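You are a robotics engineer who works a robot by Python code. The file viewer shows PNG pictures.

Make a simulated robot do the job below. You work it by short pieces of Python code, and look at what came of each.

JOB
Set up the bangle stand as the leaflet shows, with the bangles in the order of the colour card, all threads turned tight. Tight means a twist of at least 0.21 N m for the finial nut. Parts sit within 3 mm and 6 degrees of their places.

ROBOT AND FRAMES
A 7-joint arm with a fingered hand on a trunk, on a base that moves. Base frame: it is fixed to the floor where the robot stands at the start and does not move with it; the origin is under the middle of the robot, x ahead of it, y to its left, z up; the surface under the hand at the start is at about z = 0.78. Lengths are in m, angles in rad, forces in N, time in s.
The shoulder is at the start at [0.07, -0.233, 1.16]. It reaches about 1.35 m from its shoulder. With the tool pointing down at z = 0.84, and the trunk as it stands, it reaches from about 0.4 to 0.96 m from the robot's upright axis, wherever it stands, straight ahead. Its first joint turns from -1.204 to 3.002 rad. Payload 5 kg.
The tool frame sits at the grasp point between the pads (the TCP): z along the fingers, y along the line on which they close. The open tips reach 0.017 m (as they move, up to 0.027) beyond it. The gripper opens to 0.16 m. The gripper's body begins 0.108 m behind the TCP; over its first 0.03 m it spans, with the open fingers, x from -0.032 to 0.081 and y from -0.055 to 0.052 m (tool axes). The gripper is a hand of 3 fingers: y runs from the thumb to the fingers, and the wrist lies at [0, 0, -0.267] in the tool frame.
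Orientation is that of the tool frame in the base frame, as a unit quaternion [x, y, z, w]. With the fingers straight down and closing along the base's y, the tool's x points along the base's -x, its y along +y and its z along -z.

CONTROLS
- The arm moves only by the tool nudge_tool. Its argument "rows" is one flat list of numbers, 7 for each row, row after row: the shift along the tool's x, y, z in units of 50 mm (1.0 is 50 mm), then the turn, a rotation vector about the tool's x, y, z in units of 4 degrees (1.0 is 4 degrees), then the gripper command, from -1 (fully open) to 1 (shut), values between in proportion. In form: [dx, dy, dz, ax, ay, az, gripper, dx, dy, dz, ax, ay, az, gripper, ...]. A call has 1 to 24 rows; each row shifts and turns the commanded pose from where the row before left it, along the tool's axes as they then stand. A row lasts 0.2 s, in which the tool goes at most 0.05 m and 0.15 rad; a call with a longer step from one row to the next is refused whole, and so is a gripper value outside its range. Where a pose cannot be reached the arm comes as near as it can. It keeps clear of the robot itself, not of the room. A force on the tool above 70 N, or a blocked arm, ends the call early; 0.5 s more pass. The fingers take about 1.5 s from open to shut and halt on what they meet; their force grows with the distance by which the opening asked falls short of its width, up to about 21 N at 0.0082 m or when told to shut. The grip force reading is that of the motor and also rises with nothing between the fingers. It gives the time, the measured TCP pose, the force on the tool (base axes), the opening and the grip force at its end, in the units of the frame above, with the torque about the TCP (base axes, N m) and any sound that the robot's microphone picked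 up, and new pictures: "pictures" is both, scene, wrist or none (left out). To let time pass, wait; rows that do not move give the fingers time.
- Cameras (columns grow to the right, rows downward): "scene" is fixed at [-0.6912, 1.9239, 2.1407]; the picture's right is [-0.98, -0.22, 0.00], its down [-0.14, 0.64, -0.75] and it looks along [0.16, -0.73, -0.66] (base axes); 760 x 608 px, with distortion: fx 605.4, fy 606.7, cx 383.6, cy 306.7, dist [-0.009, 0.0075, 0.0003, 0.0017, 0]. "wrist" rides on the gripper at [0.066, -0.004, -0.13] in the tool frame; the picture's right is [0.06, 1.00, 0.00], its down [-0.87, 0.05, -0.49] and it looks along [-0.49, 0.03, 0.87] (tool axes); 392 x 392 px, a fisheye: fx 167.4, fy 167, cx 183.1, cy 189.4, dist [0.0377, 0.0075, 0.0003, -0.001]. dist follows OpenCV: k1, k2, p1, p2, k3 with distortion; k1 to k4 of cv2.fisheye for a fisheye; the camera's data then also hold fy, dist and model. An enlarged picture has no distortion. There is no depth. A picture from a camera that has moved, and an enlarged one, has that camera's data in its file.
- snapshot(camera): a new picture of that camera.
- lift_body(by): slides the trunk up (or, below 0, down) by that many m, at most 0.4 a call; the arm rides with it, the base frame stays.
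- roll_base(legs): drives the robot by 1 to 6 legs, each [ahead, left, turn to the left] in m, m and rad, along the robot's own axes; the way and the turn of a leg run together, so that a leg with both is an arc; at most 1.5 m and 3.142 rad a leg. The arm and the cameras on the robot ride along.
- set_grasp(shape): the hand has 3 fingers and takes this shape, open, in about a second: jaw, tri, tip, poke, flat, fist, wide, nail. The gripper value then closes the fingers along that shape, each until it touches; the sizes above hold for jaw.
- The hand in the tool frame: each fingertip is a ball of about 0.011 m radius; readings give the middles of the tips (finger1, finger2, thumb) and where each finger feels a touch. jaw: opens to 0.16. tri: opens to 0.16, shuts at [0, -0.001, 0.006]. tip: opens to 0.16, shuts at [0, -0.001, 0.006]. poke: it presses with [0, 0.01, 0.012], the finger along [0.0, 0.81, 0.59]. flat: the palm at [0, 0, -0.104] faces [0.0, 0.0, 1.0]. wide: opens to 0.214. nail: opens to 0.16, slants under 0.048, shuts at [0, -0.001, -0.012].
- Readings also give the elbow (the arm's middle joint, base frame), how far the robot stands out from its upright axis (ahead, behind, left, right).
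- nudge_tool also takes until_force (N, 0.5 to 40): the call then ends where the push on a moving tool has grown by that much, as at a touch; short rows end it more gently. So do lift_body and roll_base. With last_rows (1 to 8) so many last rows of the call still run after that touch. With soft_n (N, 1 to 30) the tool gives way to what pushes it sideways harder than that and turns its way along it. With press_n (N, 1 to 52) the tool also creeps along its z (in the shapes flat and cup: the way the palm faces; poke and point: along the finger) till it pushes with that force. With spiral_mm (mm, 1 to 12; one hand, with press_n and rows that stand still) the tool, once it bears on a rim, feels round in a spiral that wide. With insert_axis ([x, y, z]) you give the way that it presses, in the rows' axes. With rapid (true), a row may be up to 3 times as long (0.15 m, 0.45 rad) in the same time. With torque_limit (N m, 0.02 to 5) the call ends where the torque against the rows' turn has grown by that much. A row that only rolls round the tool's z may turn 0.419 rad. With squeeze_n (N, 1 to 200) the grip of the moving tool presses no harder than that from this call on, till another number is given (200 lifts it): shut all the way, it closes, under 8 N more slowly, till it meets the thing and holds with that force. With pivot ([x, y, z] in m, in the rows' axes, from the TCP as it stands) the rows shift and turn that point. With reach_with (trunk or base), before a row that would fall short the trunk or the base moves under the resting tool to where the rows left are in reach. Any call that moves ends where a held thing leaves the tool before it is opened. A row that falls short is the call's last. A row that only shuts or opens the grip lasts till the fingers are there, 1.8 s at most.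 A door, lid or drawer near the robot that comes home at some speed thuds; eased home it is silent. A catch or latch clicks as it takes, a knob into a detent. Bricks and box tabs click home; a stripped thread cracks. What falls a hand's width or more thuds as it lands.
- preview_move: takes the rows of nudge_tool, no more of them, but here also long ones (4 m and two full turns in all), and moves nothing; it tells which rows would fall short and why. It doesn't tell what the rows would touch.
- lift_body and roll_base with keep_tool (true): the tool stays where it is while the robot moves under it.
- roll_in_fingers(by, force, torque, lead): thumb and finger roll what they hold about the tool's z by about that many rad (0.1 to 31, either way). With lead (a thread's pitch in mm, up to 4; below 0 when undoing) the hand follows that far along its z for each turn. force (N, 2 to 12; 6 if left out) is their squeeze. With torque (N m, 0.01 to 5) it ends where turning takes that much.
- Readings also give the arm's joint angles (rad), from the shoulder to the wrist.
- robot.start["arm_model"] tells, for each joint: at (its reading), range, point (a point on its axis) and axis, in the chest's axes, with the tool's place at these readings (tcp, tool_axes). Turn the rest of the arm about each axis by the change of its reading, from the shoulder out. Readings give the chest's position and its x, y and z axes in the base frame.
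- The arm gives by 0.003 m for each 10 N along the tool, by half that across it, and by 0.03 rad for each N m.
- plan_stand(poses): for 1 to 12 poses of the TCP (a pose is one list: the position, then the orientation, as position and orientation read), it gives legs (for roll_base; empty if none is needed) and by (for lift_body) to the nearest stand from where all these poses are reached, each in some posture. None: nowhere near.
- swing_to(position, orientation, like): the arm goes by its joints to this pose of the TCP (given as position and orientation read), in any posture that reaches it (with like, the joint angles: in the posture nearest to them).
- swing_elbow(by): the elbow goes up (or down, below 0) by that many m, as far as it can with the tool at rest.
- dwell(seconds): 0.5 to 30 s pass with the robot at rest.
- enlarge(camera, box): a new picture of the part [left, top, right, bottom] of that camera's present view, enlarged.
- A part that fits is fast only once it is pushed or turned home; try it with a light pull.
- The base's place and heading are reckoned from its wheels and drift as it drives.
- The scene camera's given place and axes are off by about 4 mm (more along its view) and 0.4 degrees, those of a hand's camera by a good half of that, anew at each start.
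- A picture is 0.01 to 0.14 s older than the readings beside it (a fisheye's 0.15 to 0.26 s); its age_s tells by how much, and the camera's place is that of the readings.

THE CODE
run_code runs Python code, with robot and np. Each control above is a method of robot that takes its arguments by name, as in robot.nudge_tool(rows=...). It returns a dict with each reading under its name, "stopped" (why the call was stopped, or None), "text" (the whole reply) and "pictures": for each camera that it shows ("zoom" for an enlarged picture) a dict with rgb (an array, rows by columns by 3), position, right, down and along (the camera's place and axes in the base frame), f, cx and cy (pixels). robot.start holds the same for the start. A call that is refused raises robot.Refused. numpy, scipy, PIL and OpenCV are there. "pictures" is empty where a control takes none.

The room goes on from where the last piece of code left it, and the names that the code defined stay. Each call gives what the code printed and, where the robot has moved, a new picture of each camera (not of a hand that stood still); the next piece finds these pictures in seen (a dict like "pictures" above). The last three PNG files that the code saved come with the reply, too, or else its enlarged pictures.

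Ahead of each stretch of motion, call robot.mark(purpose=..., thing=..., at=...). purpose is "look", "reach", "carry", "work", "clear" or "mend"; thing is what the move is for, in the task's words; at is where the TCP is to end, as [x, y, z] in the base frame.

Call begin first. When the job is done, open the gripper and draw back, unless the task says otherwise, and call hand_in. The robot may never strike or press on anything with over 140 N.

Request:
begin()

```text
The code runs in /workdir/runs/start0.
time: 0.0
position: [0.6651, 0.0773, 1.0916]
orientation: [0.0, 1.0, 0.0, -0.001]
ft_force: [0.0, 0.6, 0.2]
ft_torque: [0.01, 0.01, 0.0]
opening: 0.1598
grasp_force: 0.1
shape: jaw
fingertips: [[0.0159, 0.0896, 0.0067], [-0.0151, 0.0906, 0.007], [0.0003, -0.0919, 0.006]]
joint angles: [2.157, 0.251, -1.71, 1.785, -1.461, 0.553, 1.525]
elbow: [0.5335, -0.3362, 1.4614]
trunk travel left (down, up): [-0.55, 0.39]
robot x, y, heading: [-0.0017, 0.0019, 0.004]
stands out: [0.718, 0.28, 0.28, 0.411]
chest position: [0.005, -0.0019, 1.1603]
chest axes: [[1.0, 0.0, -0.0045], [0.0, 1.0, 0.002], [0.0045, -0.002, 1.0]]
at 0 s; pictures: scene, wrist
```

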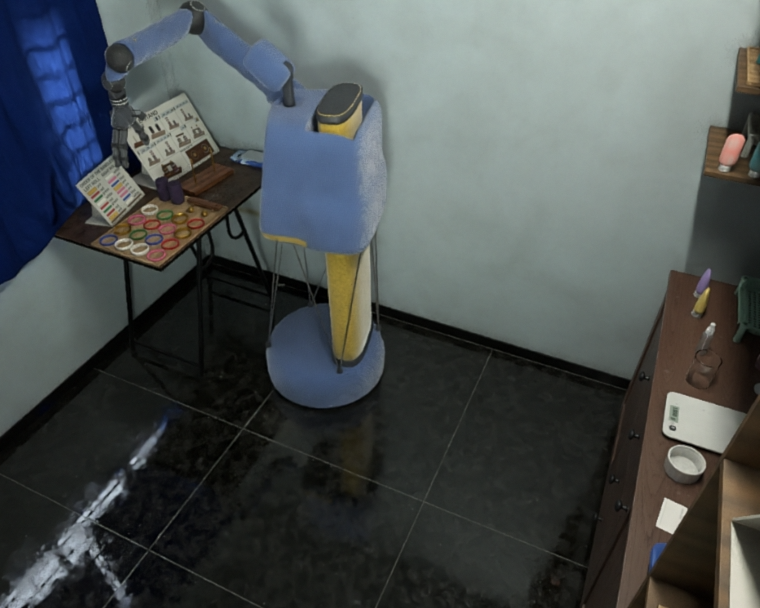

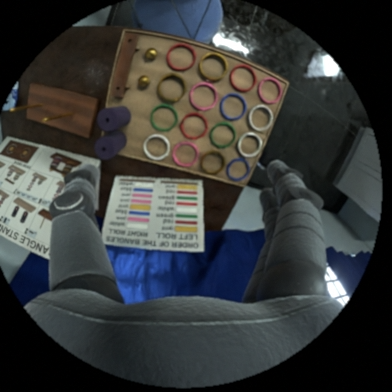

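```python
from PIL import Image
import cv2
print(robot.start.keys())
print({k:(v if k!='rgb' else v.shape) for k,v in robot.start['pictures']['wrist'].items()})
print({k:(v if k!='rgb' else v.shape) for k,v in robot.start['pictures']['scene'].items()})
def zoom(cam,box,name):
    r=robot.enlarge(camera=cam,box=box)
    p=r['pictures']['zoom']
    Image.fromarray(p['rgb']).save(name)
    print(name,p['rgb'].shape,{k:v for k,v in p.items() if k!='rgb'})
    return p
z1=zoom('scene',[120,85,230,195],'z1.png')
z2=zoom('scene',[70,150,160,240],'z2.png')
z3=zoom('scene',[85,150,245,280],'z3.png')
```

```text
dict_keys(['stopped', 'text', 'time', 'position', 'orientation', 'ft_force', 'ft_torque', 'opening', 'grasp_force', 'shape', 'fingertips', 'joint angles', 'elbow', 'trunk travel left (down, up)', 'robot x, y, heading', 'stands out', 'chest position', 'chest axes', 'pictures', 'arm_model'])
{'position': array([0.5974, 0.0726, 1.2225]), 'right': array([-6.030e-02,  9.982e-01,  9.000e-04]), 'down': array([0.8698, 0.0522, 0.4906]), 'along': array([ 0.4896,  0.0305, -0.8714]), 'f': 167.4, 'cx': 183.1, 'cy': 189.4, 'fy': 167.0, 'dist': array([ 0.0377,  0.0075,  0.0003, -0.001 ]), 'model': 'fisheye', 'age_s': 0.249, 'rgb': (392, 392, 3)}
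{'position': array([-0.6912,  1.9239,  2.1407]), 'right': array([-0.9759, -0.2182,  0.    ]), 'down': array([-0.1441,  0.6447, -0.7507]), 'along': array([ 0.1638, -0.7326, -0.6606]), 'f': 605.4, 'cx': 383.6, 'cy': 306.7, 'fy': 606.7, 'dist': array([-0.009 ,  0.0075,  0.0003,  0.0017,  0.    ]), 'model': 'radial', 'age_s': 0.063, 'rgb': (608, 760, 3)}
z1.png (607, 760, 3) {'position': array([-0.6912,  1.9239,  2.1407]), 'right': array([-0.9759, -0.2182,  0.    ]), 'down': array([-0.1441,  0.6447, -0.7507]), 'along': array([ 0.1638, -0.7326, -0.6606]), 'f': 3324.0, 'cx': 1530.0, 'cy': 1219.7, 'age_s': 0.063}
z2.png (607, 760, 3) {'position': array([-0.6912,  1.9239,  2.1407]), 'right': array([-0.9759, -0.2182,  0.    ]), 'down': array([-0.1441,  0.6447, -0.7507]), 'along': array([ 0.1638, -0.7326, -0.6606]), 'f': 4065.0, 'cx': 2191.0, 'cy': 1054.6, 'age_s': 0.063}
z3.png (607, 760, 3) {'position': array([-0.6912,  1.9239,  2.1407]), 'right': array([-0.9759, -0.2182,  0.    ]), 'down': array([-0.1441,  0.6447, -0.7507]), 'along': array([ 0.1638, -0.7326, -0.6606]), 'f': 2818.5, 'cx': 1401.6, 'cy': 730.8, 'age_s': 0.063}
at 0 s; pictures: z1.png, z2.png, z3.png
```

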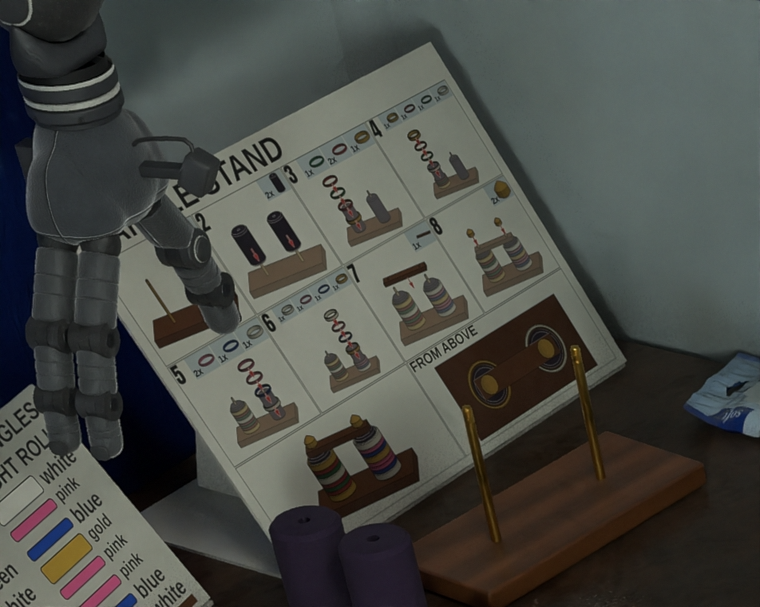

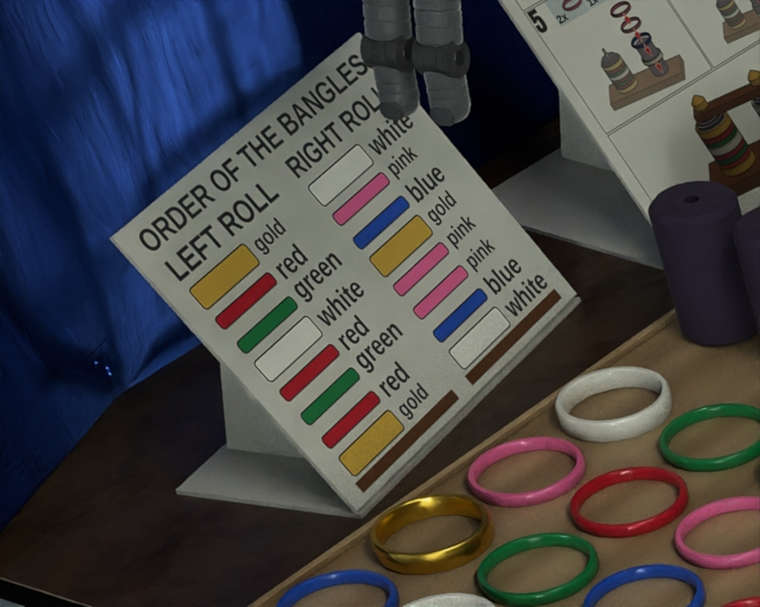

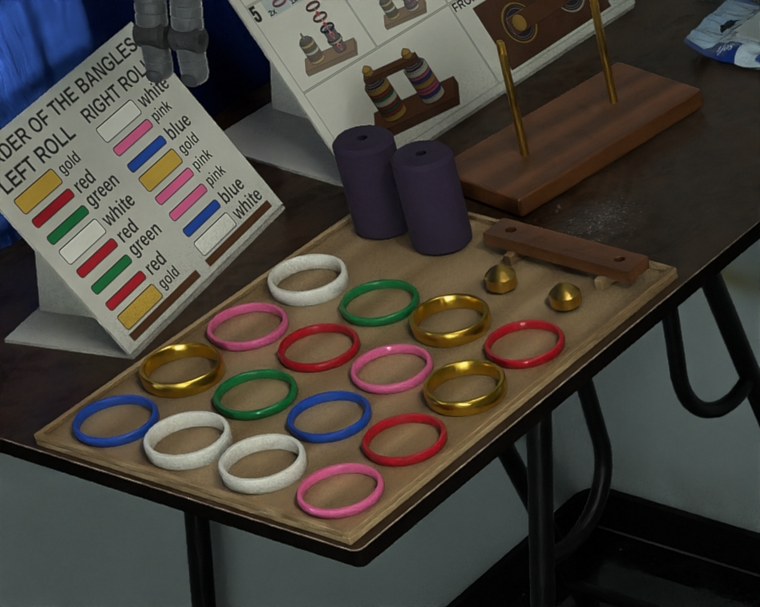

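```python
z4=zoom('scene',[125,105,195,160],'z4.png')
z5=zoom('scene',[160,95,225,150],'z5.png')
z6=zoom('scene',[140,135,220,190],'z6.png')
```

```text
z4.png (607, 760, 3) {'position': array([-0.6912,  1.9239,  2.1407]), 'right': array([-0.9759, -0.2182,  0.    ]), 'down': array([-0.1441,  0.6447, -0.7507]), 'along': array([ 0.1638, -0.7326, -0.6606]), 'f': 6514.8, 'cx': 2795.9, 'cy': 2180.4, 'age_s': 0.063}
z5.png (607, 760, 3) {'position': array([-0.6912,  1.9239,  2.1407]), 'right': array([-0.9759, -0.2182,  0.    ]), 'down': array([-0.1441,  0.6447, -0.7507]), 'along': array([ 0.1638, -0.7326, -0.6606]), 'f': 6652.8, 'cx': 2488.2, 'cy': 2329.1, 'age_s': 0.063}
z6.png (607, 760, 3) {'position': array([-0.6912,  1.9239,  2.1407]), 'right': array([-0.9759, -0.2182,  0.    ]), 'down': array([-0.1441,  0.6447, -0.7507]), 'along': array([ 0.1638, -0.7326, -0.6606]), 'f': 5704.6, 'cx': 2305.3, 'cy': 1663.0, 'age_s': 0.063}
at 0 s; pictures: z4.png, z5.png, z6.png
```

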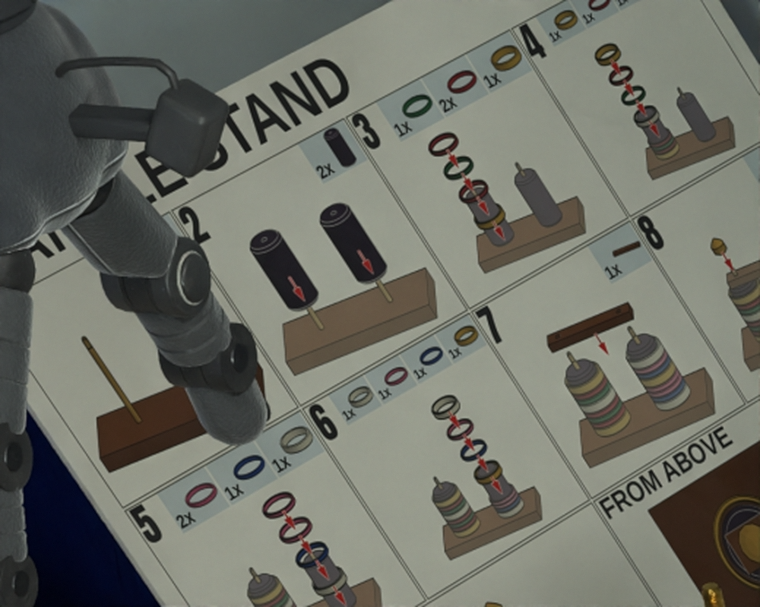

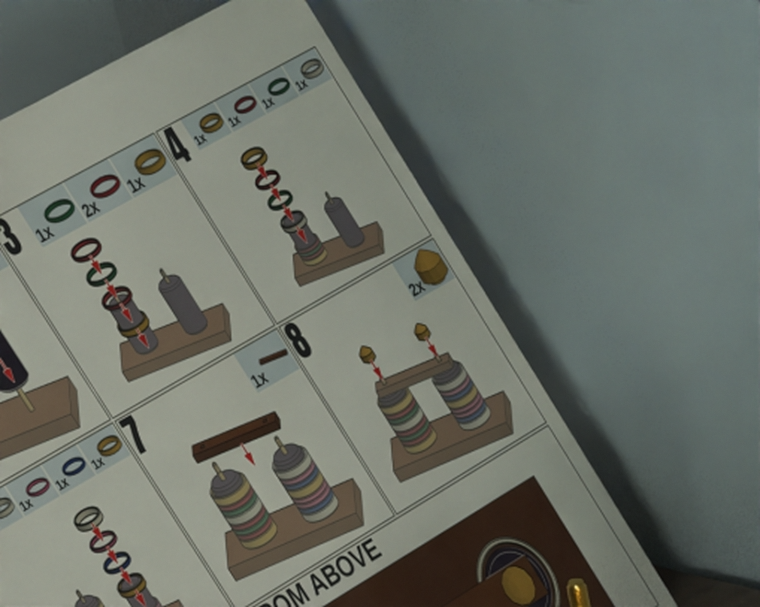

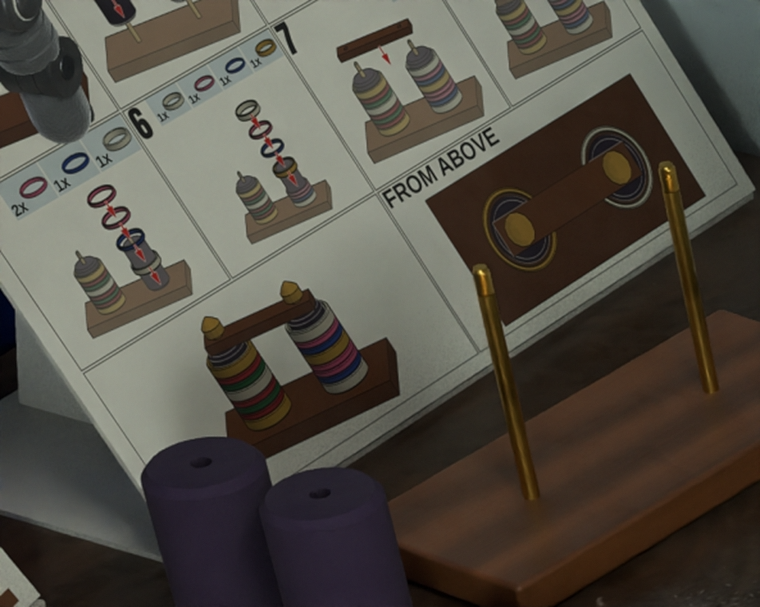

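```python
w1=zoom('wrist',[0,130,110,260],'w1.png')
w2=zoom('wrist',[0,50,140,170],'w2.png')
w3=zoom('wrist',[90,20,300,200],'w3.png')
```

```text
w1.png (392, 392, 3) {'position': array([0.5974, 0.0726, 1.2225]), 'right': array([-6.030e-02,  9.982e-01,  9.000e-04]), 'down': array([0.8698, 0.0522, 0.4906]), 'along': array([ 0.4896,  0.0305, -0.8714]), 'f': 276.5, 'cx': 519.9, 'cy': 177.6, 'age_s': 0.249}
w2.png (392, 392, 3) {'position': array([0.5974, 0.0726, 1.2225]), 'right': array([-6.030e-02,  9.982e-01,  9.000e-04]), 'down': array([0.8698, 0.0522, 0.4906]), 'along': array([ 0.4896,  0.0305, -0.8714]), 'f': 193.6, 'cx': 414.9, 'cy': 414.9, 'age_s': 0.249}
w3.png (392, 392, 3) {'position': array([0.5974, 0.0726, 1.2225]), 'right': array([-6.030e-02,  9.982e-01,  9.000e-04]), 'down': array([0.8698, 0.0522, 0.4906]), 'along': array([ 0.4896,  0.0305, -0.8714]), 'f': 127.2, 'cx': 119.1, 'cy': 272.6, 'age_s': 0.249}
at 0 s; pictures: w1.png, w2.png, w3.png
```

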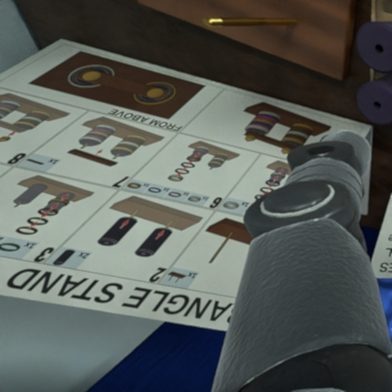

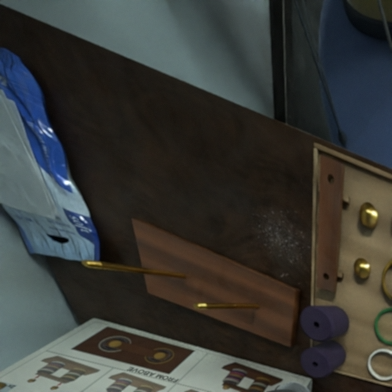

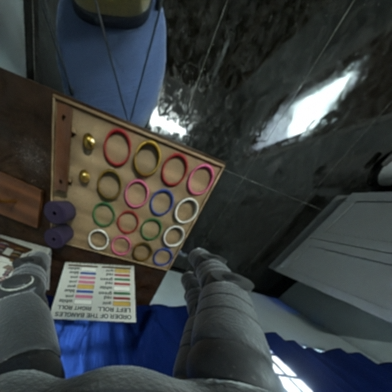

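```python
import pickle
def ray(p,u,v):
    if p.get('model')=='fisheye':
        K=np.array([[p['f'],0,p['cx']],[0,p['fy'],p['cy']],[0,0,1]])
        x,y=cv2.fisheye.undistortPoints(np.array([[[u,v]]],float),K,np.array(p['dist'],float))[0,0]
    elif p.get('model')=='radial':
        K=np.array([[p['f'],0,p['cx']],[0,p['fy'],p['cy']],[0,0,1]])
        x,y=cv2.undistortPoints(np.array([[[u,v]]],float),K,np.array(p['dist'],float))[0,0]
    else:
        x=(u-p['cx'])/p['f'];y=(v-p['cy'])/p['f']
    d=x*np.array(p['right'])+y*np.array(p['down'])+np.array(p['along'])
    return np.array(p['position'],float),d/np.linalg.norm(d)
def proj(p,X):
    X=np.atleast_2d(X)-p['position']
    c=np.stack([X@p['right'],X@p['down'],X@p['along']],1)
    if p.get('model')=='fisheye':
        r=np.hypot(c[:,0],c[:,1]);th=np.arctan2(r,c[:,2]);k=p['dist']
        td=th*(1+k[0]*th**2+k[1]*th**4+k[2]*th**6+k[3]*th**8)
        return np.stack([p['f']*td*c[:,0]/r+p['cx'],p['fy']*td*c[:,1]/r+p['cy']],1)
    if p.get('model')=='radial':
        K=np.array([[p['f'],0,p['cx']],[0,p['fy'],p['cy']],[0,0,1]])
        return cv2.projectPoints(c,np.zeros(3),np.zeros(3),K,np.array(p['dist'],float))[0][:,0]
    return np.stack([p['f']*c[:,0]/c[:,2]+p['cx'],p['f']*c[:,1]/c[:,2]+p['cy']],1)
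def onz(p,u,v,z):
    o,d=ray(p,u,v);return o+d*(z-o[2])/d[2]
def tri(obs):
    A=np.zeros((3,3));b=np.zeros(3);rs=[]
    for p,u,v in obs:
        o,d=ray(p,u,v);M=np.eye(3)-np.outer(d,d);A+=M;b+=M@o;rs.append((o,M))
    X=np.linalg.solve(A,b)
    return X,[round(float(np.linalg.norm(M@(X-o))),4) for o,M in rs]
def zoom(cam,box,name=None,scale=1):
    r=robot.enlarge(camera=cam,box=[int(round(b)) for b in box])
    p=r['pictures']['zoom']
    if name:
        im=Image.fromarray(p['rgb'])
        if scale!=1: im=im.resize((im.width*scale,im.height*scale),Image.BICUBIC)
        im.save(name)
    return p
wa=zoom('wrist',[90,35,165,110],'wa.png',2)
wb=zoom('wrist',[75,95,145,165],'wb.png',2)
wc=zoom('wrist',[10,70,100,150],'wc.png',2)
for p in (wa,wb,wc): print(p['f'],p['cx'],p['cy'])
```

```text
428.2 404.5 610.8
657.9 544.8 483.5
207.9 445.7 445.7
at 0 s; pictures: wa.png, wb.png, wc.png
```

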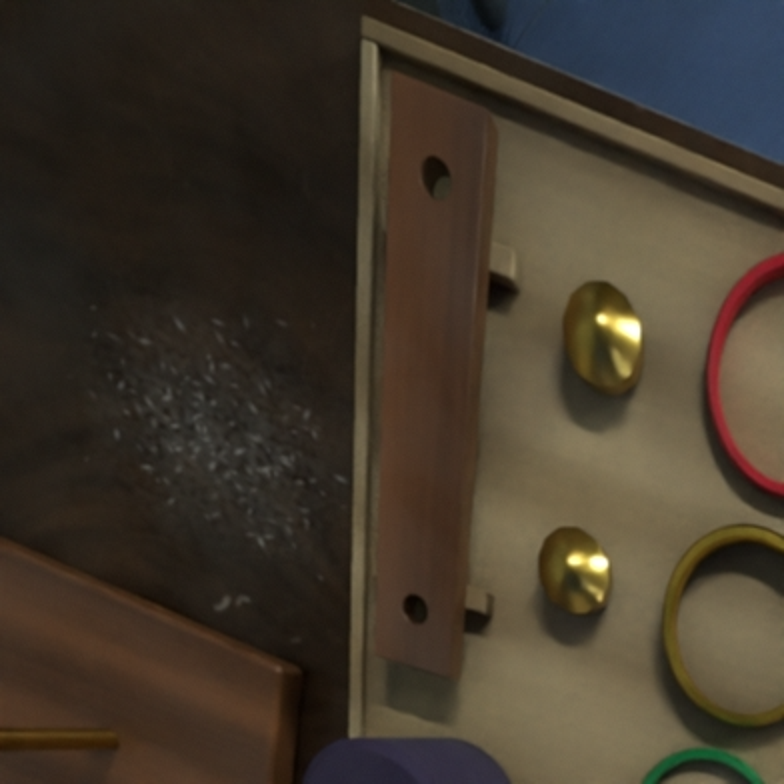

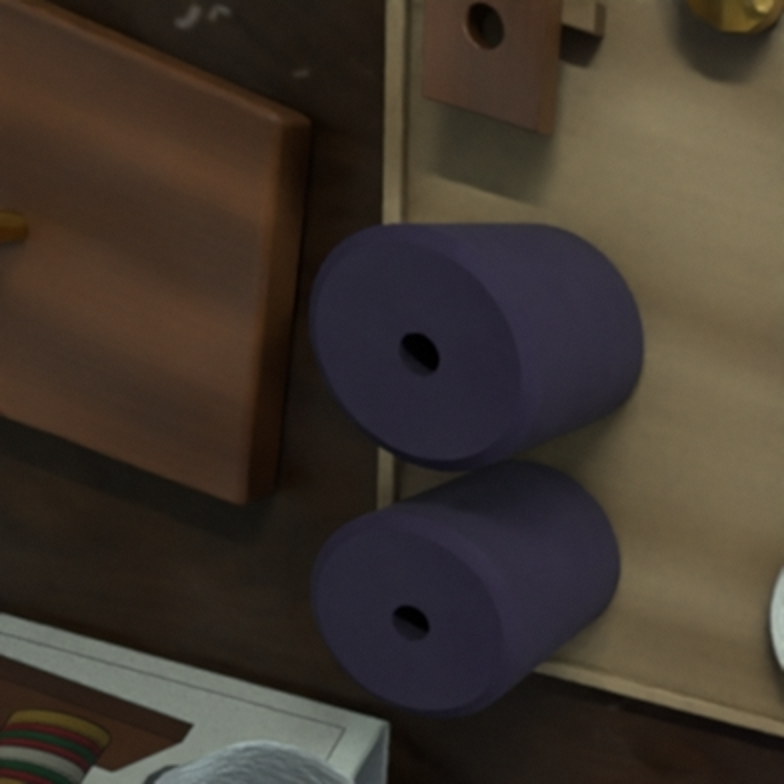

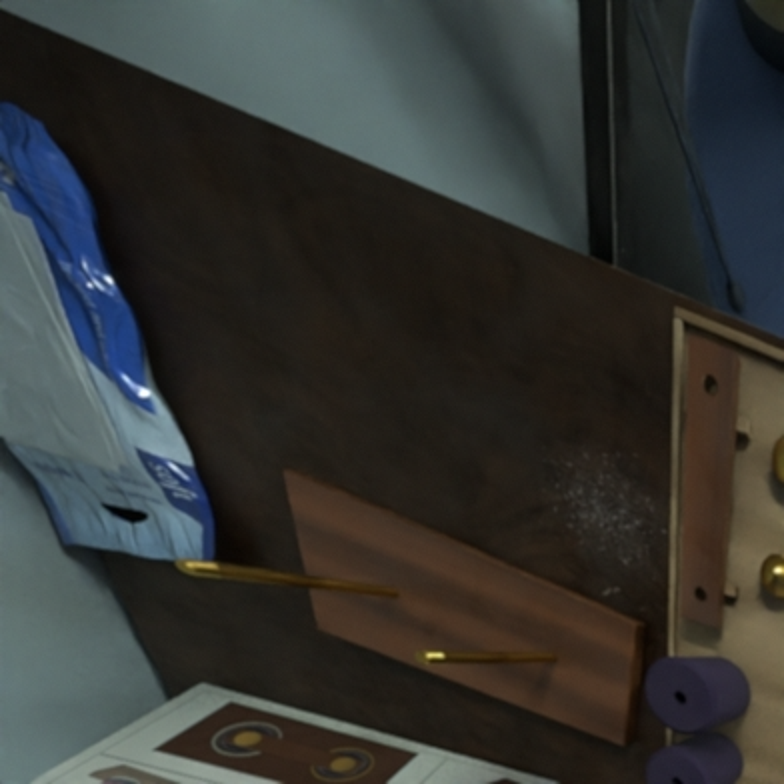

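```python
sa=zoom('scene',[165,185,230,235],'sa.png')
sb=zoom('scene',[145,165,200,212],'sb.png')
sc=zoom('scene',[172,145,240,200],'sc.png')
for p in (sa,sb,sc): print(p['f'],p['cx'],p['cy'])
```

```text
7025.8 2545.8 1425.8
7792.3 3105.9 1825.3
6662.6 2340.5 1780.6
at 0 s; pictures: sa.png, sb.png, sc.png
```

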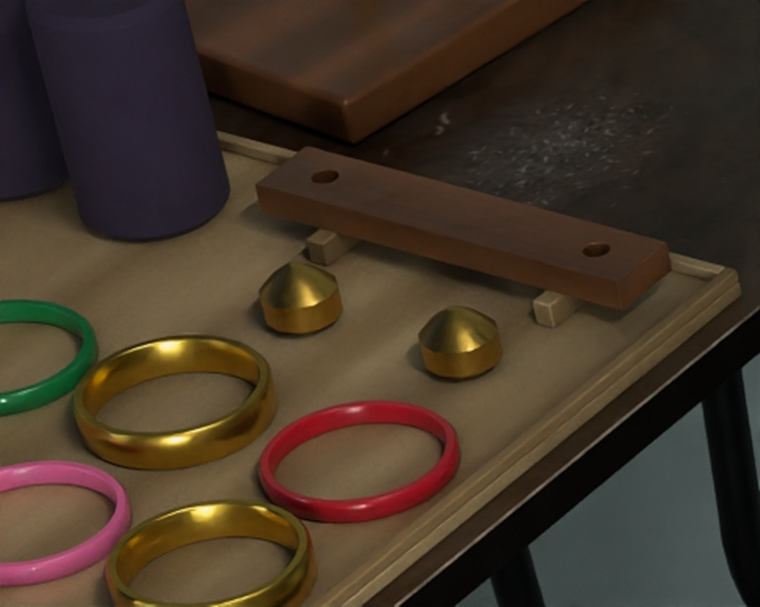

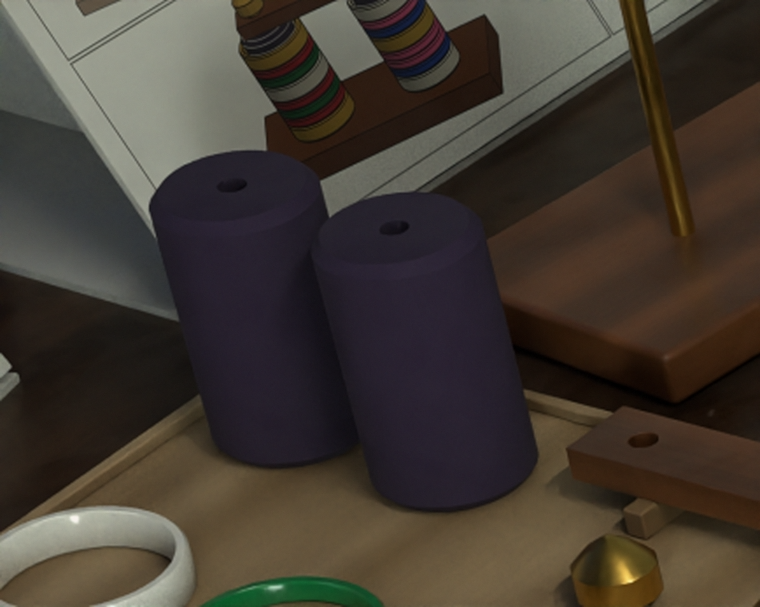

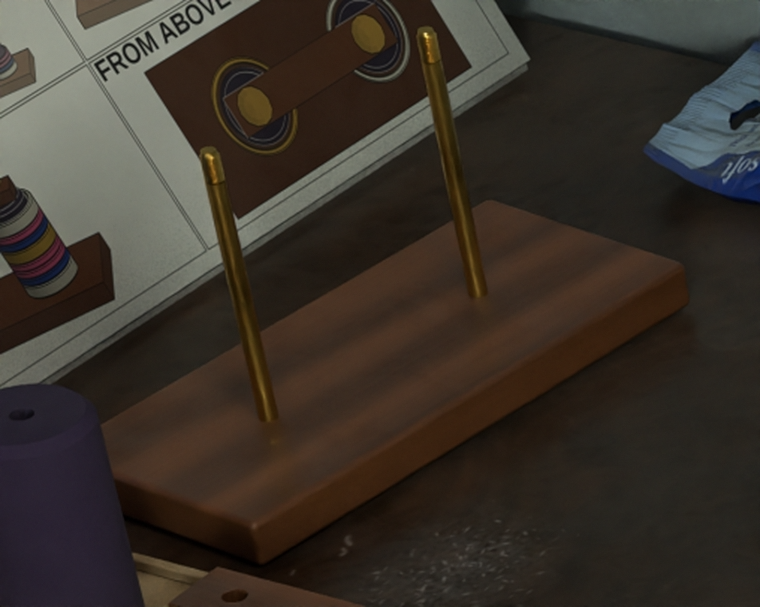

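```python
def h(u,v,s=2): return ((u+.5)/s-.5,(v+.5)/s-.5)
pts={
'barhole_near':[(wa,*h(436,177)),(sa,596,249.5)],
'barhole_far':[(wa,*h(415,608)),(sa,325,176.5)],
'nut_near':[(wa,*h(601,319)),(sa,457,308)],
'nut_far':[(wa,*h(568,563)),(sa,297,264)],
'rollnear':[(wb,*h(419.5,354)),(sb,394.5,228)],
'rollfar':[(wb,*h(411,622)),(sb,231.5,185)],
'postL_top':[(wc,*h(420,657)),(sc,208,150)],
'postR_top':[(wc,*h(181,567)),(sc,426,30)],
'postL_bot':[(wc,*h(553,658)),(sc,269,417)],
'postR_bot':[(wc,*h(394,594)),(sc,478,294)],
'base_corner_nl':[(wb,*h(297,122)),(sa,348,100)],
'base_corner_nr':[(wc,*h(285,469)),(sc,683,264)],
'base_corner_fr':[(wc,*h(317,627)),(sc,490,200)],
'tray_corner':[(wa,*h(362,17)),(sa,737,270)],
'speck':[(wb,*h(190,17)),(sa,446,118)],
'speck2':[(wb,*h(301,73)),(sa,393,153)],
}
P={}
for k,o in pts.items():
    X,e=tri(o);P[k]=X;print(k,X.round(4),e)
print(np.linalg.norm(P['barhole_near']-P['barhole_far']),np.linalg.norm(P['postL_top']-P['postR_top']),np.linalg.norm(P['postL_bot']-P['postR_bot']))
print(robot.start['arm_model'])
print(robot.start['text'])
```

```text
barhole_near [ 0.4534 -0.0489  0.8017] [0.0157, 0.0157]
barhole_far [ 0.5718 -0.0776  0.7969] [0.0158, 0.0158]
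nut_near [0.4833 0.0017 0.8015] [0.0142, 0.0142]
nut_far [ 0.5531 -0.0162  0.7979] [0.0145, 0.0145]
rollnear [ 0.6457 -0.0809  0.8622] [0.015, 0.015]
rollfar [ 0.7158 -0.1012  0.8553] [0.0143, 0.0143]
postL_top [ 0.6221 -0.206   0.919 ] [0.0164, 0.0164]
postR_top [ 0.5813 -0.3064  0.9265] [0.0155, 0.0155]
postL_bot [ 0.6255 -0.2148  0.7939] [0.0164, 0.0164]
postR_bot [ 0.5842 -0.3183  0.8025] [0.0171, 0.0171]
base_corner_nl [ 0.5946 -0.1357  0.7915] [0.0135, 0.0135]
base_corner_nr [ 0.5119 -0.3549  0.8055] [0.016, 0.016]
base_corner_fr [ 0.6098 -0.3856  0.8084] [0.0173, 0.0173]
tray_corner [ 0.4132 -0.0722  0.7855] [0.0158, 0.0158]
speck [ 0.5723 -0.1662  0.772 ] [0.0163, 0.0163]
speck2 [ 0.5831 -0.142   0.7681] [0.0154, 0.0154]
0.1218323934386772 0.10863591143887077 0.11174121727485758
{'at': [2.15775, 0.2508, -1.70972, 1.78582, -1.46084, 0.55362, 1.52559], 'range': [[-1.15192, 2.96706], [-0.40143, 2.56563], [-2.56563, 2.56563], [0.03491, 2.51327], [-1.46608, 1.46608], [-2.00713, 2.00713], [-3.00197, 3.00197]], 'point': [[0.0648, -0.1429, 0.0011], [0.0648, -0.2309, 0.0013], [0.2003, -0.2725, 0.0924], [0.527, -0.3335, 0.3056], [0.6027, 0.0851, 0.2851], [0.6528, 0.0826, 0.2053], [0.6532, 0.0824, 0.1504]], 'axis': [[0.0, -1.0, 0.002], [0.5575, -0.0017, -0.8302], [0.8042, -0.2471, 0.5406], [-0.5236, 0.1359, 0.8411], [0.8457, -0.0367, 0.5324], [0.0451, 0.999, -0.0029], [0.0077, -0.0032, -1.0]], 'slides': [False, False, False, False, False, False, False], 'tcp': [0.6548, 0.0817, -0.0614], 'tool_axes': [[-1.0, -0.0001, -0.0077], [0.0, 1.0, -0.0032], [0.0077, -0.0032, -1.0]]}
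time: 0.0
position: [0.6651, 0.0773, 1.0916]
orientation: [0.0, 1.0, 0.0, -0.001]
ft_force: [0.0, 0.6, 0.2]
ft_torque: [0.01, 0.01, 0.0]
opening: 0.1598
grasp_force: 0.1
shape: jaw
fingertips: [[0.0159, 0.0896, 0.0067], [-0.0151, 0.0906, 0.007], [0.0003, -0.0919, 0.006]]
joint angles: [2.157, 0.251, -1.71, 1.785, -1.461, 0.553, 1.525]
elbow: [0.5335, -0.3362, 1.4614]
trunk travel left (down, up): [-0.55, 0.39]
robot x, y, heading: [-0.0017, 0.0019, 0.004]
stands out: [0.718, 0.28, 0.28, 0.411]
chest position: [0.005, -0.0019, 1.1603]
chest axes: [[1.0, 0.0, -0.0045], [0.0, 1.0, 0.002], [0.0045, -0.002, 1.0]]
at 0 s; pictures: none, as the robot has not moved
```

```python
from scipy.spatial.transform import Rotation as Rot
from PIL import ImageDraw
def pose(r): return np.array(r['position'],float),Rot.from_quat(r['orientation'])
p0,R0=pose(robot.start)
tips0=p0+R0.apply(np.array(robot.start['fingertips']))
print(tips0)
sd=zoom('scene',[100,115,160,175])
def draw(p,X,name,scale=1,col=(255,0,0),r=3):
    im=Image.fromarray(p['rgb']).resize((p['rgb'].shape[1]*scale,p['rgb'].shape[0]*scale),Image.BICUBIC)
    d=ImageDraw.Draw(im)
    if X is not None and len(X):
        for u,v in (proj(p,X)+.5)*scale-.5:
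            d.ellipse([u-r,v-r,u+r,v+r],outline=col)
    im.save(name)
print(proj(sd,tips0),sd['f']*0.011/np.linalg.norm(tips0[0]-sd['position']))
draw(sd,tips0,'a.png')
draw(robot.start['pictures']['wrist'],tips0,'b.png',3)
```

```text
[[ 0.64918663  0.1669      1.08493181]
 [ 0.68018597  0.1679      1.08456981]
 [ 0.664788   -0.0146      1.08560061]]
[[387.46343549 458.64921183]
 [308.69333549 451.91282197]
 [598.62159904 231.77670846]] 27.373015942103457
at 0 s; pictures: a.png, b.png
```

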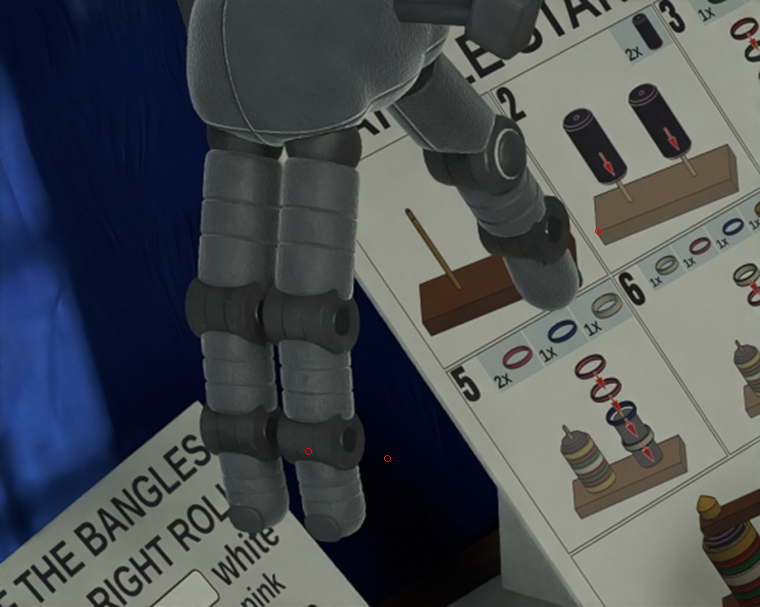

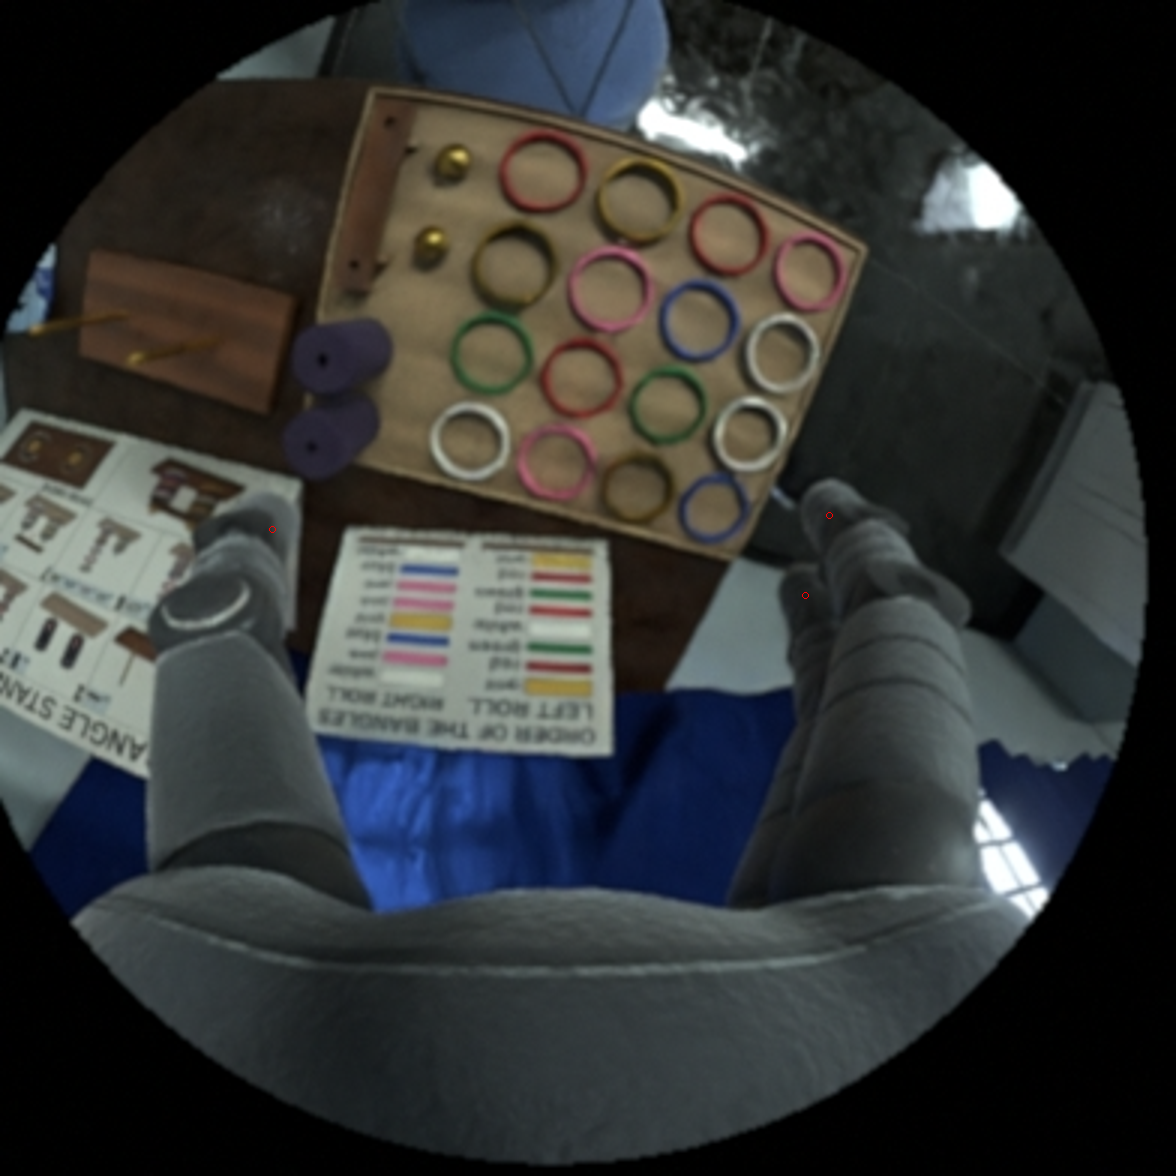

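```python
wd=zoom('wrist',[135,30,225,120],'wd.png',2)
we=zoom('wrist',[205,50,295,140],'we.png',2)
wf=zoom('wrist',[190,105,280,195],'wf.png',2)
wg=zoom('wrist',[130,95,220,185])
wh=zoom('wrist',[95,160,215,260])
```

```text
at 0 s; pictures: wd.png, we.png, wf.png
```

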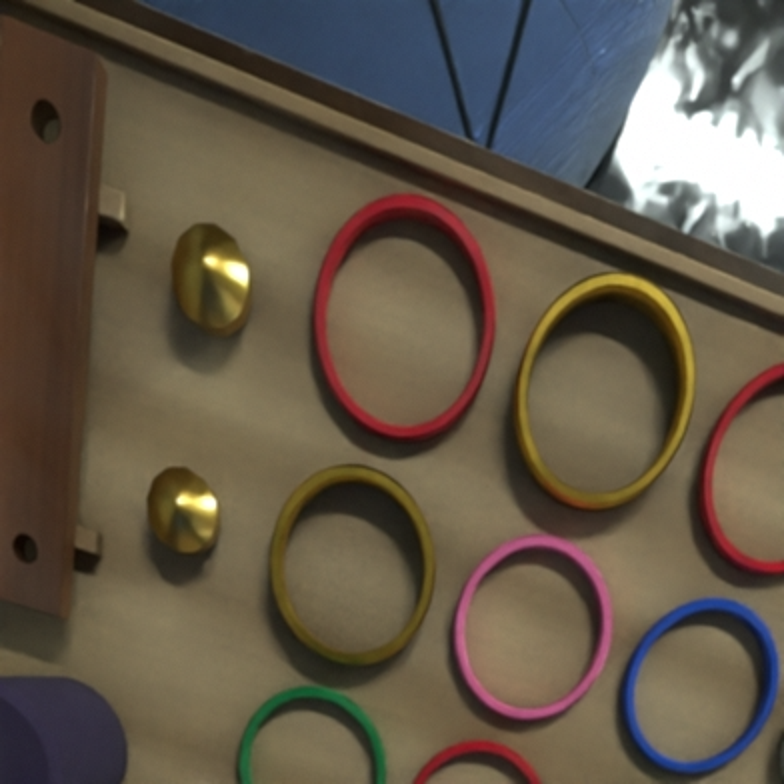

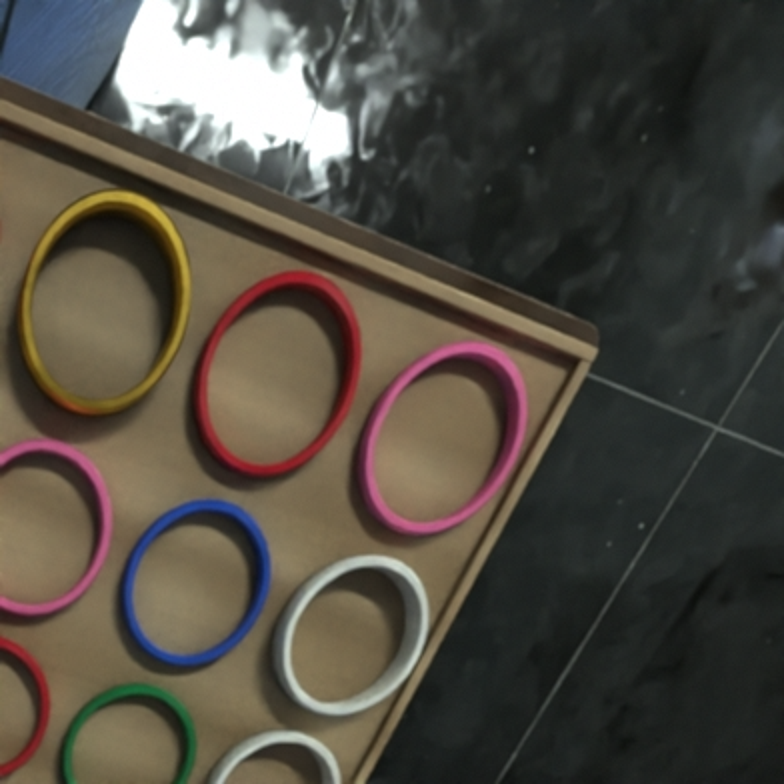

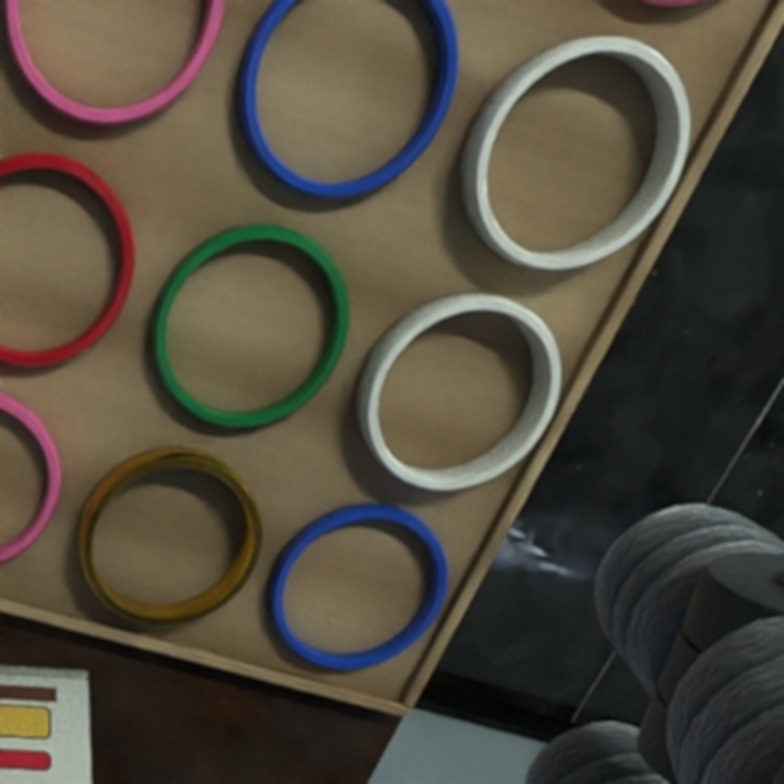

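```python
se=zoom('scene',[88,215,165,275],'se.png')
sf=zoom('scene',[135,198,212,260],'sf.png')
Image.fromarray(wh['rgb']).resize((784,784),Image.BICUBIC).save('wh.png')
```

```text
at 0 s; pictures: se.png, sf.png, wh.png
```

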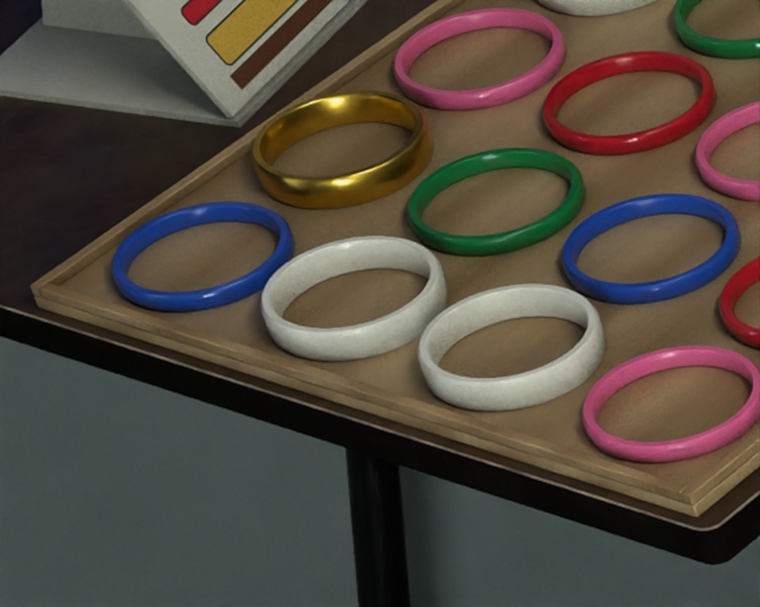

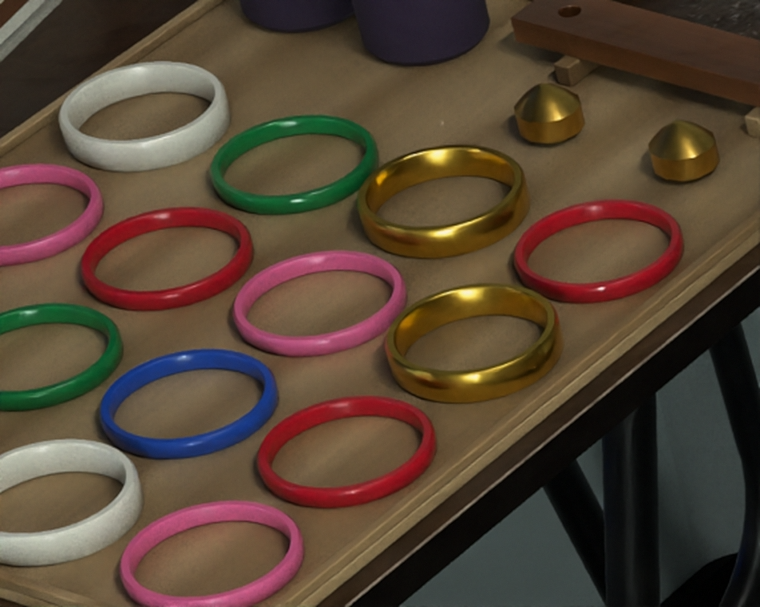

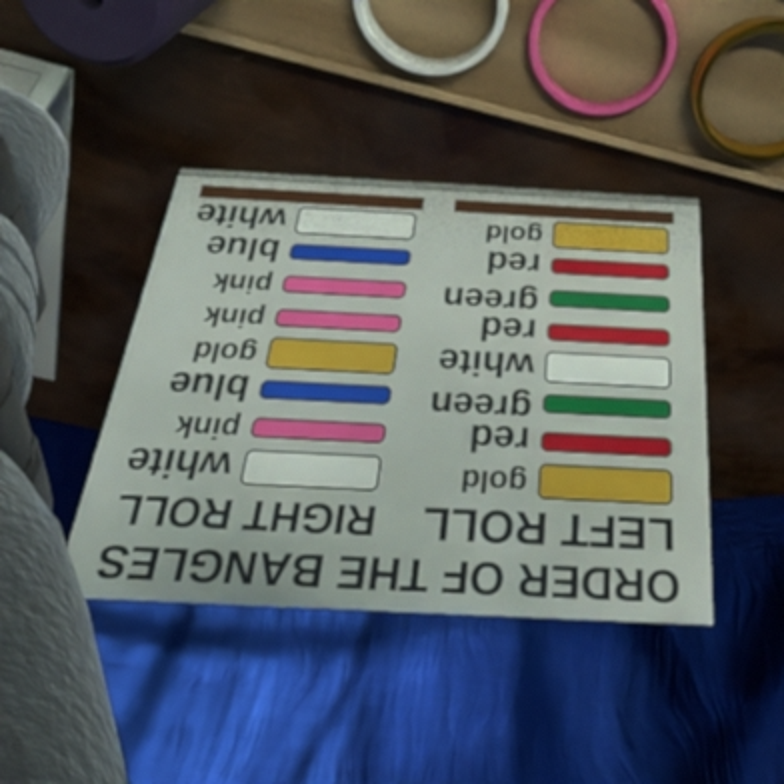

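```python
from scipy.optimize import least_squares
sg=zoom('scene',[225,410,265,450],'sg.png')
pts.update({
'tray_nl':[(we,*h(598,351)),(se,692,503)],
'tray_fl':[(wf,*h(409,712)),(se,32,288)],
'c1':[(wh,*h(605,483)),(z2,224,276)],
'c2':[(wh,*h(311,470)),(z2,341,176)],
'c3':[(wh,*h(611,238)),(z2,371,443)],
'c4':[(wh,*h(356,224)),(z2,479,338)],
})
def is_scene(p): return p['position'][2]>2.0
CAL=np.zeros(12)
def corr(p,c=None):
    c=CAL if c is None else c
    d=c[:6] if is_scene(p) else c[6:]
    M=np.stack([p['right'],p['down'],p['along']],1)
    U,_,Vt=np.linalg.svd(M);M=U@Vt
    M2=M@Rot.from_rotvec(d[:3]).as_matrix()
    q=dict(p);q['right'],q['down'],q['along']=M2.T;q['position']=np.array(p['position'])+M@d[3:]
    return q
known=[(sd,335,511,tips0[0]),(sd,258,505,tips0[1]),(sd,547,279,tips0[2])]
sameZ=[('barhole_near','barhole_far'),('nut_near','nut_far'),('rollnear','rollfar'),('postL_top','postR_top'),('postL_bot','postR_bot'),('tray_corner','tray_nl'),('tray_corner','tray_fl'),('base_corner_nl','base_corner_nr'),('base_corner_nl','base_corner_fr'),('speck','speck2'),('c1','c2'),('c3','c4')]
sameXY=[('postL_top','postL_bot'),('postR_top','postR_bot')]
fixZ={}
def bundle(verbose=True):
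    global CAL,P
    names=list(pts)
    x0=np.concatenate([CAL]+[tri([(corr(p),u,v) for p,u,v in pts[k]])[0] if len(pts[k])>1 else P[k] for k in names])
    rays={k:[(p,)+ray(p,u,v) for p,u,v in pts[k]] for k in names}
    def res(x,show=False):
        c=x[:12];X=dict(zip(names,x[12:].reshape(-1,3)));r=[]
        r+=list(c[:3]/0.007)+list(c[3:6]/[.004,.004,.008])+list(c[6:9]/0.004)+list(c[9:]/0.0025)
        Rs=Rot.from_rotvec(c[:3]).as_matrix();Rw=Rot.from_rotvec(c[6:9]).as_matrix()
        def one(p,d,Y,sig):
            M=np.stack([p['right'],p['down'],p['along']],1)
            R_,t=(Rs,c[3:6]) if is_scene(p) else (Rw,c[9:])
            dd=M@(R_@(M.T@d));o=p['position']+M@t
            v=Y-o;return (v-dd*(v@dd))/sig
        for k in names:
            es=[]
            for p,o,d in rays[k]:
                e=one(p,d,X[k],0.0007);r+=list(e);es.append(round(float(np.linalg.norm(e))*.7,1))
            if show: print(k,X[k].round(4),es)
        for p,u,v,Y in known:
            e=one(p,ray(p,u,v)[1],Y,0.0015);r+=list(e)
            if show: print('known',(e*1.5).round(1))
        for a,b in sameZ: r.append((X[a][2]-X[b][2])/0.0007)
        for a,b in sameXY: r+=list((X[a][:2]-X[b][:2])/0.0005)
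        for a,(z,s) in fixZ.items(): r.append((X[a][2]-z)/s)
        return np.array(r)
    s=least_squares(res,x0,loss='soft_l1',f_scale=2,x_scale=1e-3)
    CAL=s.x[:12];P=dict(zip(names,s.x[12:].reshape(-1,3)))
    if verbose: res(s.x,True)
    print('cal',np.degrees(CAL[:3]).round(2),(CAL[3:6]*1e3).round(1),np.degrees(CAL[6:9]).round(2),(CAL[9:]*1e3).round(1),s.cost)
bundle()
print(np.linalg.norm(P['barhole_near']-P['barhole_far']),np.linalg.norm(P['postL_top']-P['postR_top']))
```

```text
barhole_near [ 0.4461 -0.0561  0.8102] [0.5, 0.7]
barhole_far [ 0.563  -0.0818  0.8102] [0.4, 0.6]
nut_near [ 0.4762 -0.0046  0.8124] [0.5, 0.7]
nut_far [ 0.5448 -0.0207  0.8122] [0.2, 0.5]
rollnear [ 0.6344 -0.0817  0.8794] [0.2, 0.5]
rollfar [ 0.6989 -0.0957  0.8794] [0.3, 0.5]
postL_top [ 0.6166 -0.2212  0.9206] [0.6, 0.6]
postR_top [ 0.578  -0.3352  0.9205] [0.5, 0.7]
postL_bot [ 0.6167 -0.2211  0.8032] [0.3, 0.6]
postR_bot [ 0.578  -0.3351  0.803 ] [0.1, 0.6]
base_corner_nl [ 0.5856 -0.1398  0.8039] [2.3, 2.5]
base_corner_nr [ 0.5053 -0.3752  0.8037] [0.4, 0.6]
base_corner_fr [ 0.6059 -0.4103  0.804 ] [0.4, 0.6]
tray_corner [ 0.4058 -0.0804  0.7919] [0.7, 0.7]
speck [ 0.564  -0.1726  0.7815] [0.3, 0.6]
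speck2 [ 0.5741 -0.1458  0.7812] [0.7, 0.9]
tray_nl [0.4988 0.3515 0.7913] [0.4, 0.7]
tray_fl [0.8196 0.2798 0.792 ] [0.2, 0.4]
c1 [0.8878 0.1003 0.9118] [0.2, 0.6]
c2 [ 0.8873 -0.0247  0.9116] [0.2, 0.5]
c3 [0.8257 0.1013 0.8058] [0.1, 0.4]
c4 [ 0.8254 -0.0237  0.8057] [0.3, 0.5]
known [ 0.1 -0.6  0.3]
known [ 0.7 -0.4  0.7]
known [ 0.1  0.2 -1.2]
cal [0.39 0.4  0.19] [-0.1 -1.2  0.9] [-0.07  0.32  0.06] [ 0.2  0.8 -0.2] 23.594640947699716
0.1197169137524343 0.12037672227658477
at 0 s; pictures: sg.png
```

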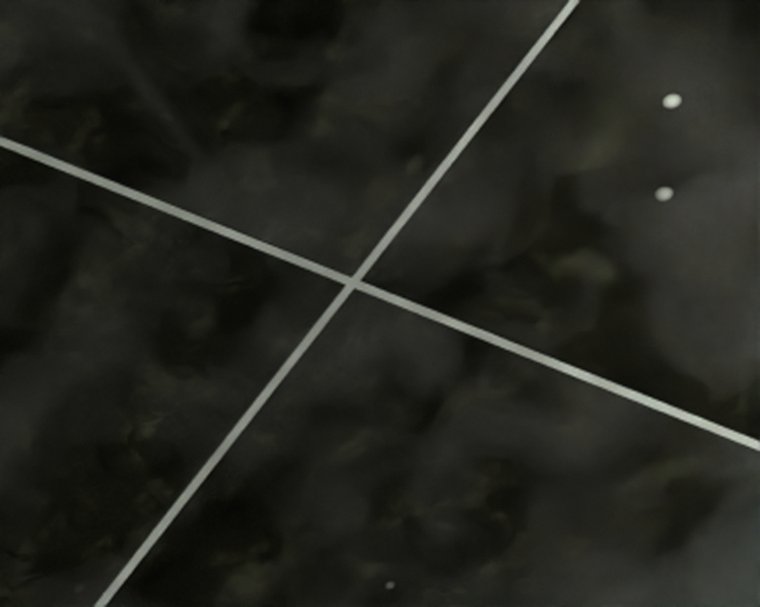

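```python
print(onz(corr(we),*h(717,429),0),onz(corr(sg),353,284,0))
def ortho(ps,x0,x1,y0,y1,z,res=0.0005,name=None,grid=0.05):
    # image up = +x, image left = +y
    xs=np.arange(x1,x0,-res);ys=np.arange(y1,y0,-res)
    Y,X=np.meshgrid(ys,xs);W=np.stack([X.ravel(),Y.ravel(),np.full(X.size,z)],1)
    out=np.zeros(X.shape+(3,),np.uint8)
    for p in ps:
        q=corr(p);uv=proj(q,W).astype(np.float32).reshape(X.shape+(2,))
        im=cv2.remap(p['rgb'],uv[...,0],uv[...,1],cv2.INTER_CUBIC)
        H,Wd=p['rgb'].shape[:2]
        m=(uv[...,0]>1)&(uv[...,0]<Wd-2)&(uv[...,1]>1)&(uv[...,1]<H-2)&(((W-q['position'])@q['along']).reshape(X.shape)>0)
        out[m]=im[m]
    if name:
        im=Image.fromarray(out);d=ImageDraw.Draw(im)
        if grid:
            for gx in np.arange(np.ceil(x0/grid)*grid,x1,grid):
                v=(x1-gx)/res;d.line([0,v,10,v],fill=(255,255,0));d.text((12,v-5),'%.3f'%gx,fill=(255,255,0))
            for gy in np.arange(np.ceil(y0/grid)*grid,y1,grid):
                u=(y1-gy)/res;d.line([u,0,u,10],fill=(255,255,0));d.text((u-12,12),'%.3f'%gy,fill=(255,255,0))
        im.save(name)
    return out
W0=robot.start['pictures']['wrist']
o=ortho([W0,wh,wa,wb,wd,we,wf,wg],0.38,0.88,-0.15,0.38,0.792,name='a.png')
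```

```text
[0.38135829 1.04332949 0.        ] [0.25486164 0.43724473 0.        ]
at 0 s; pictures: a.png
```

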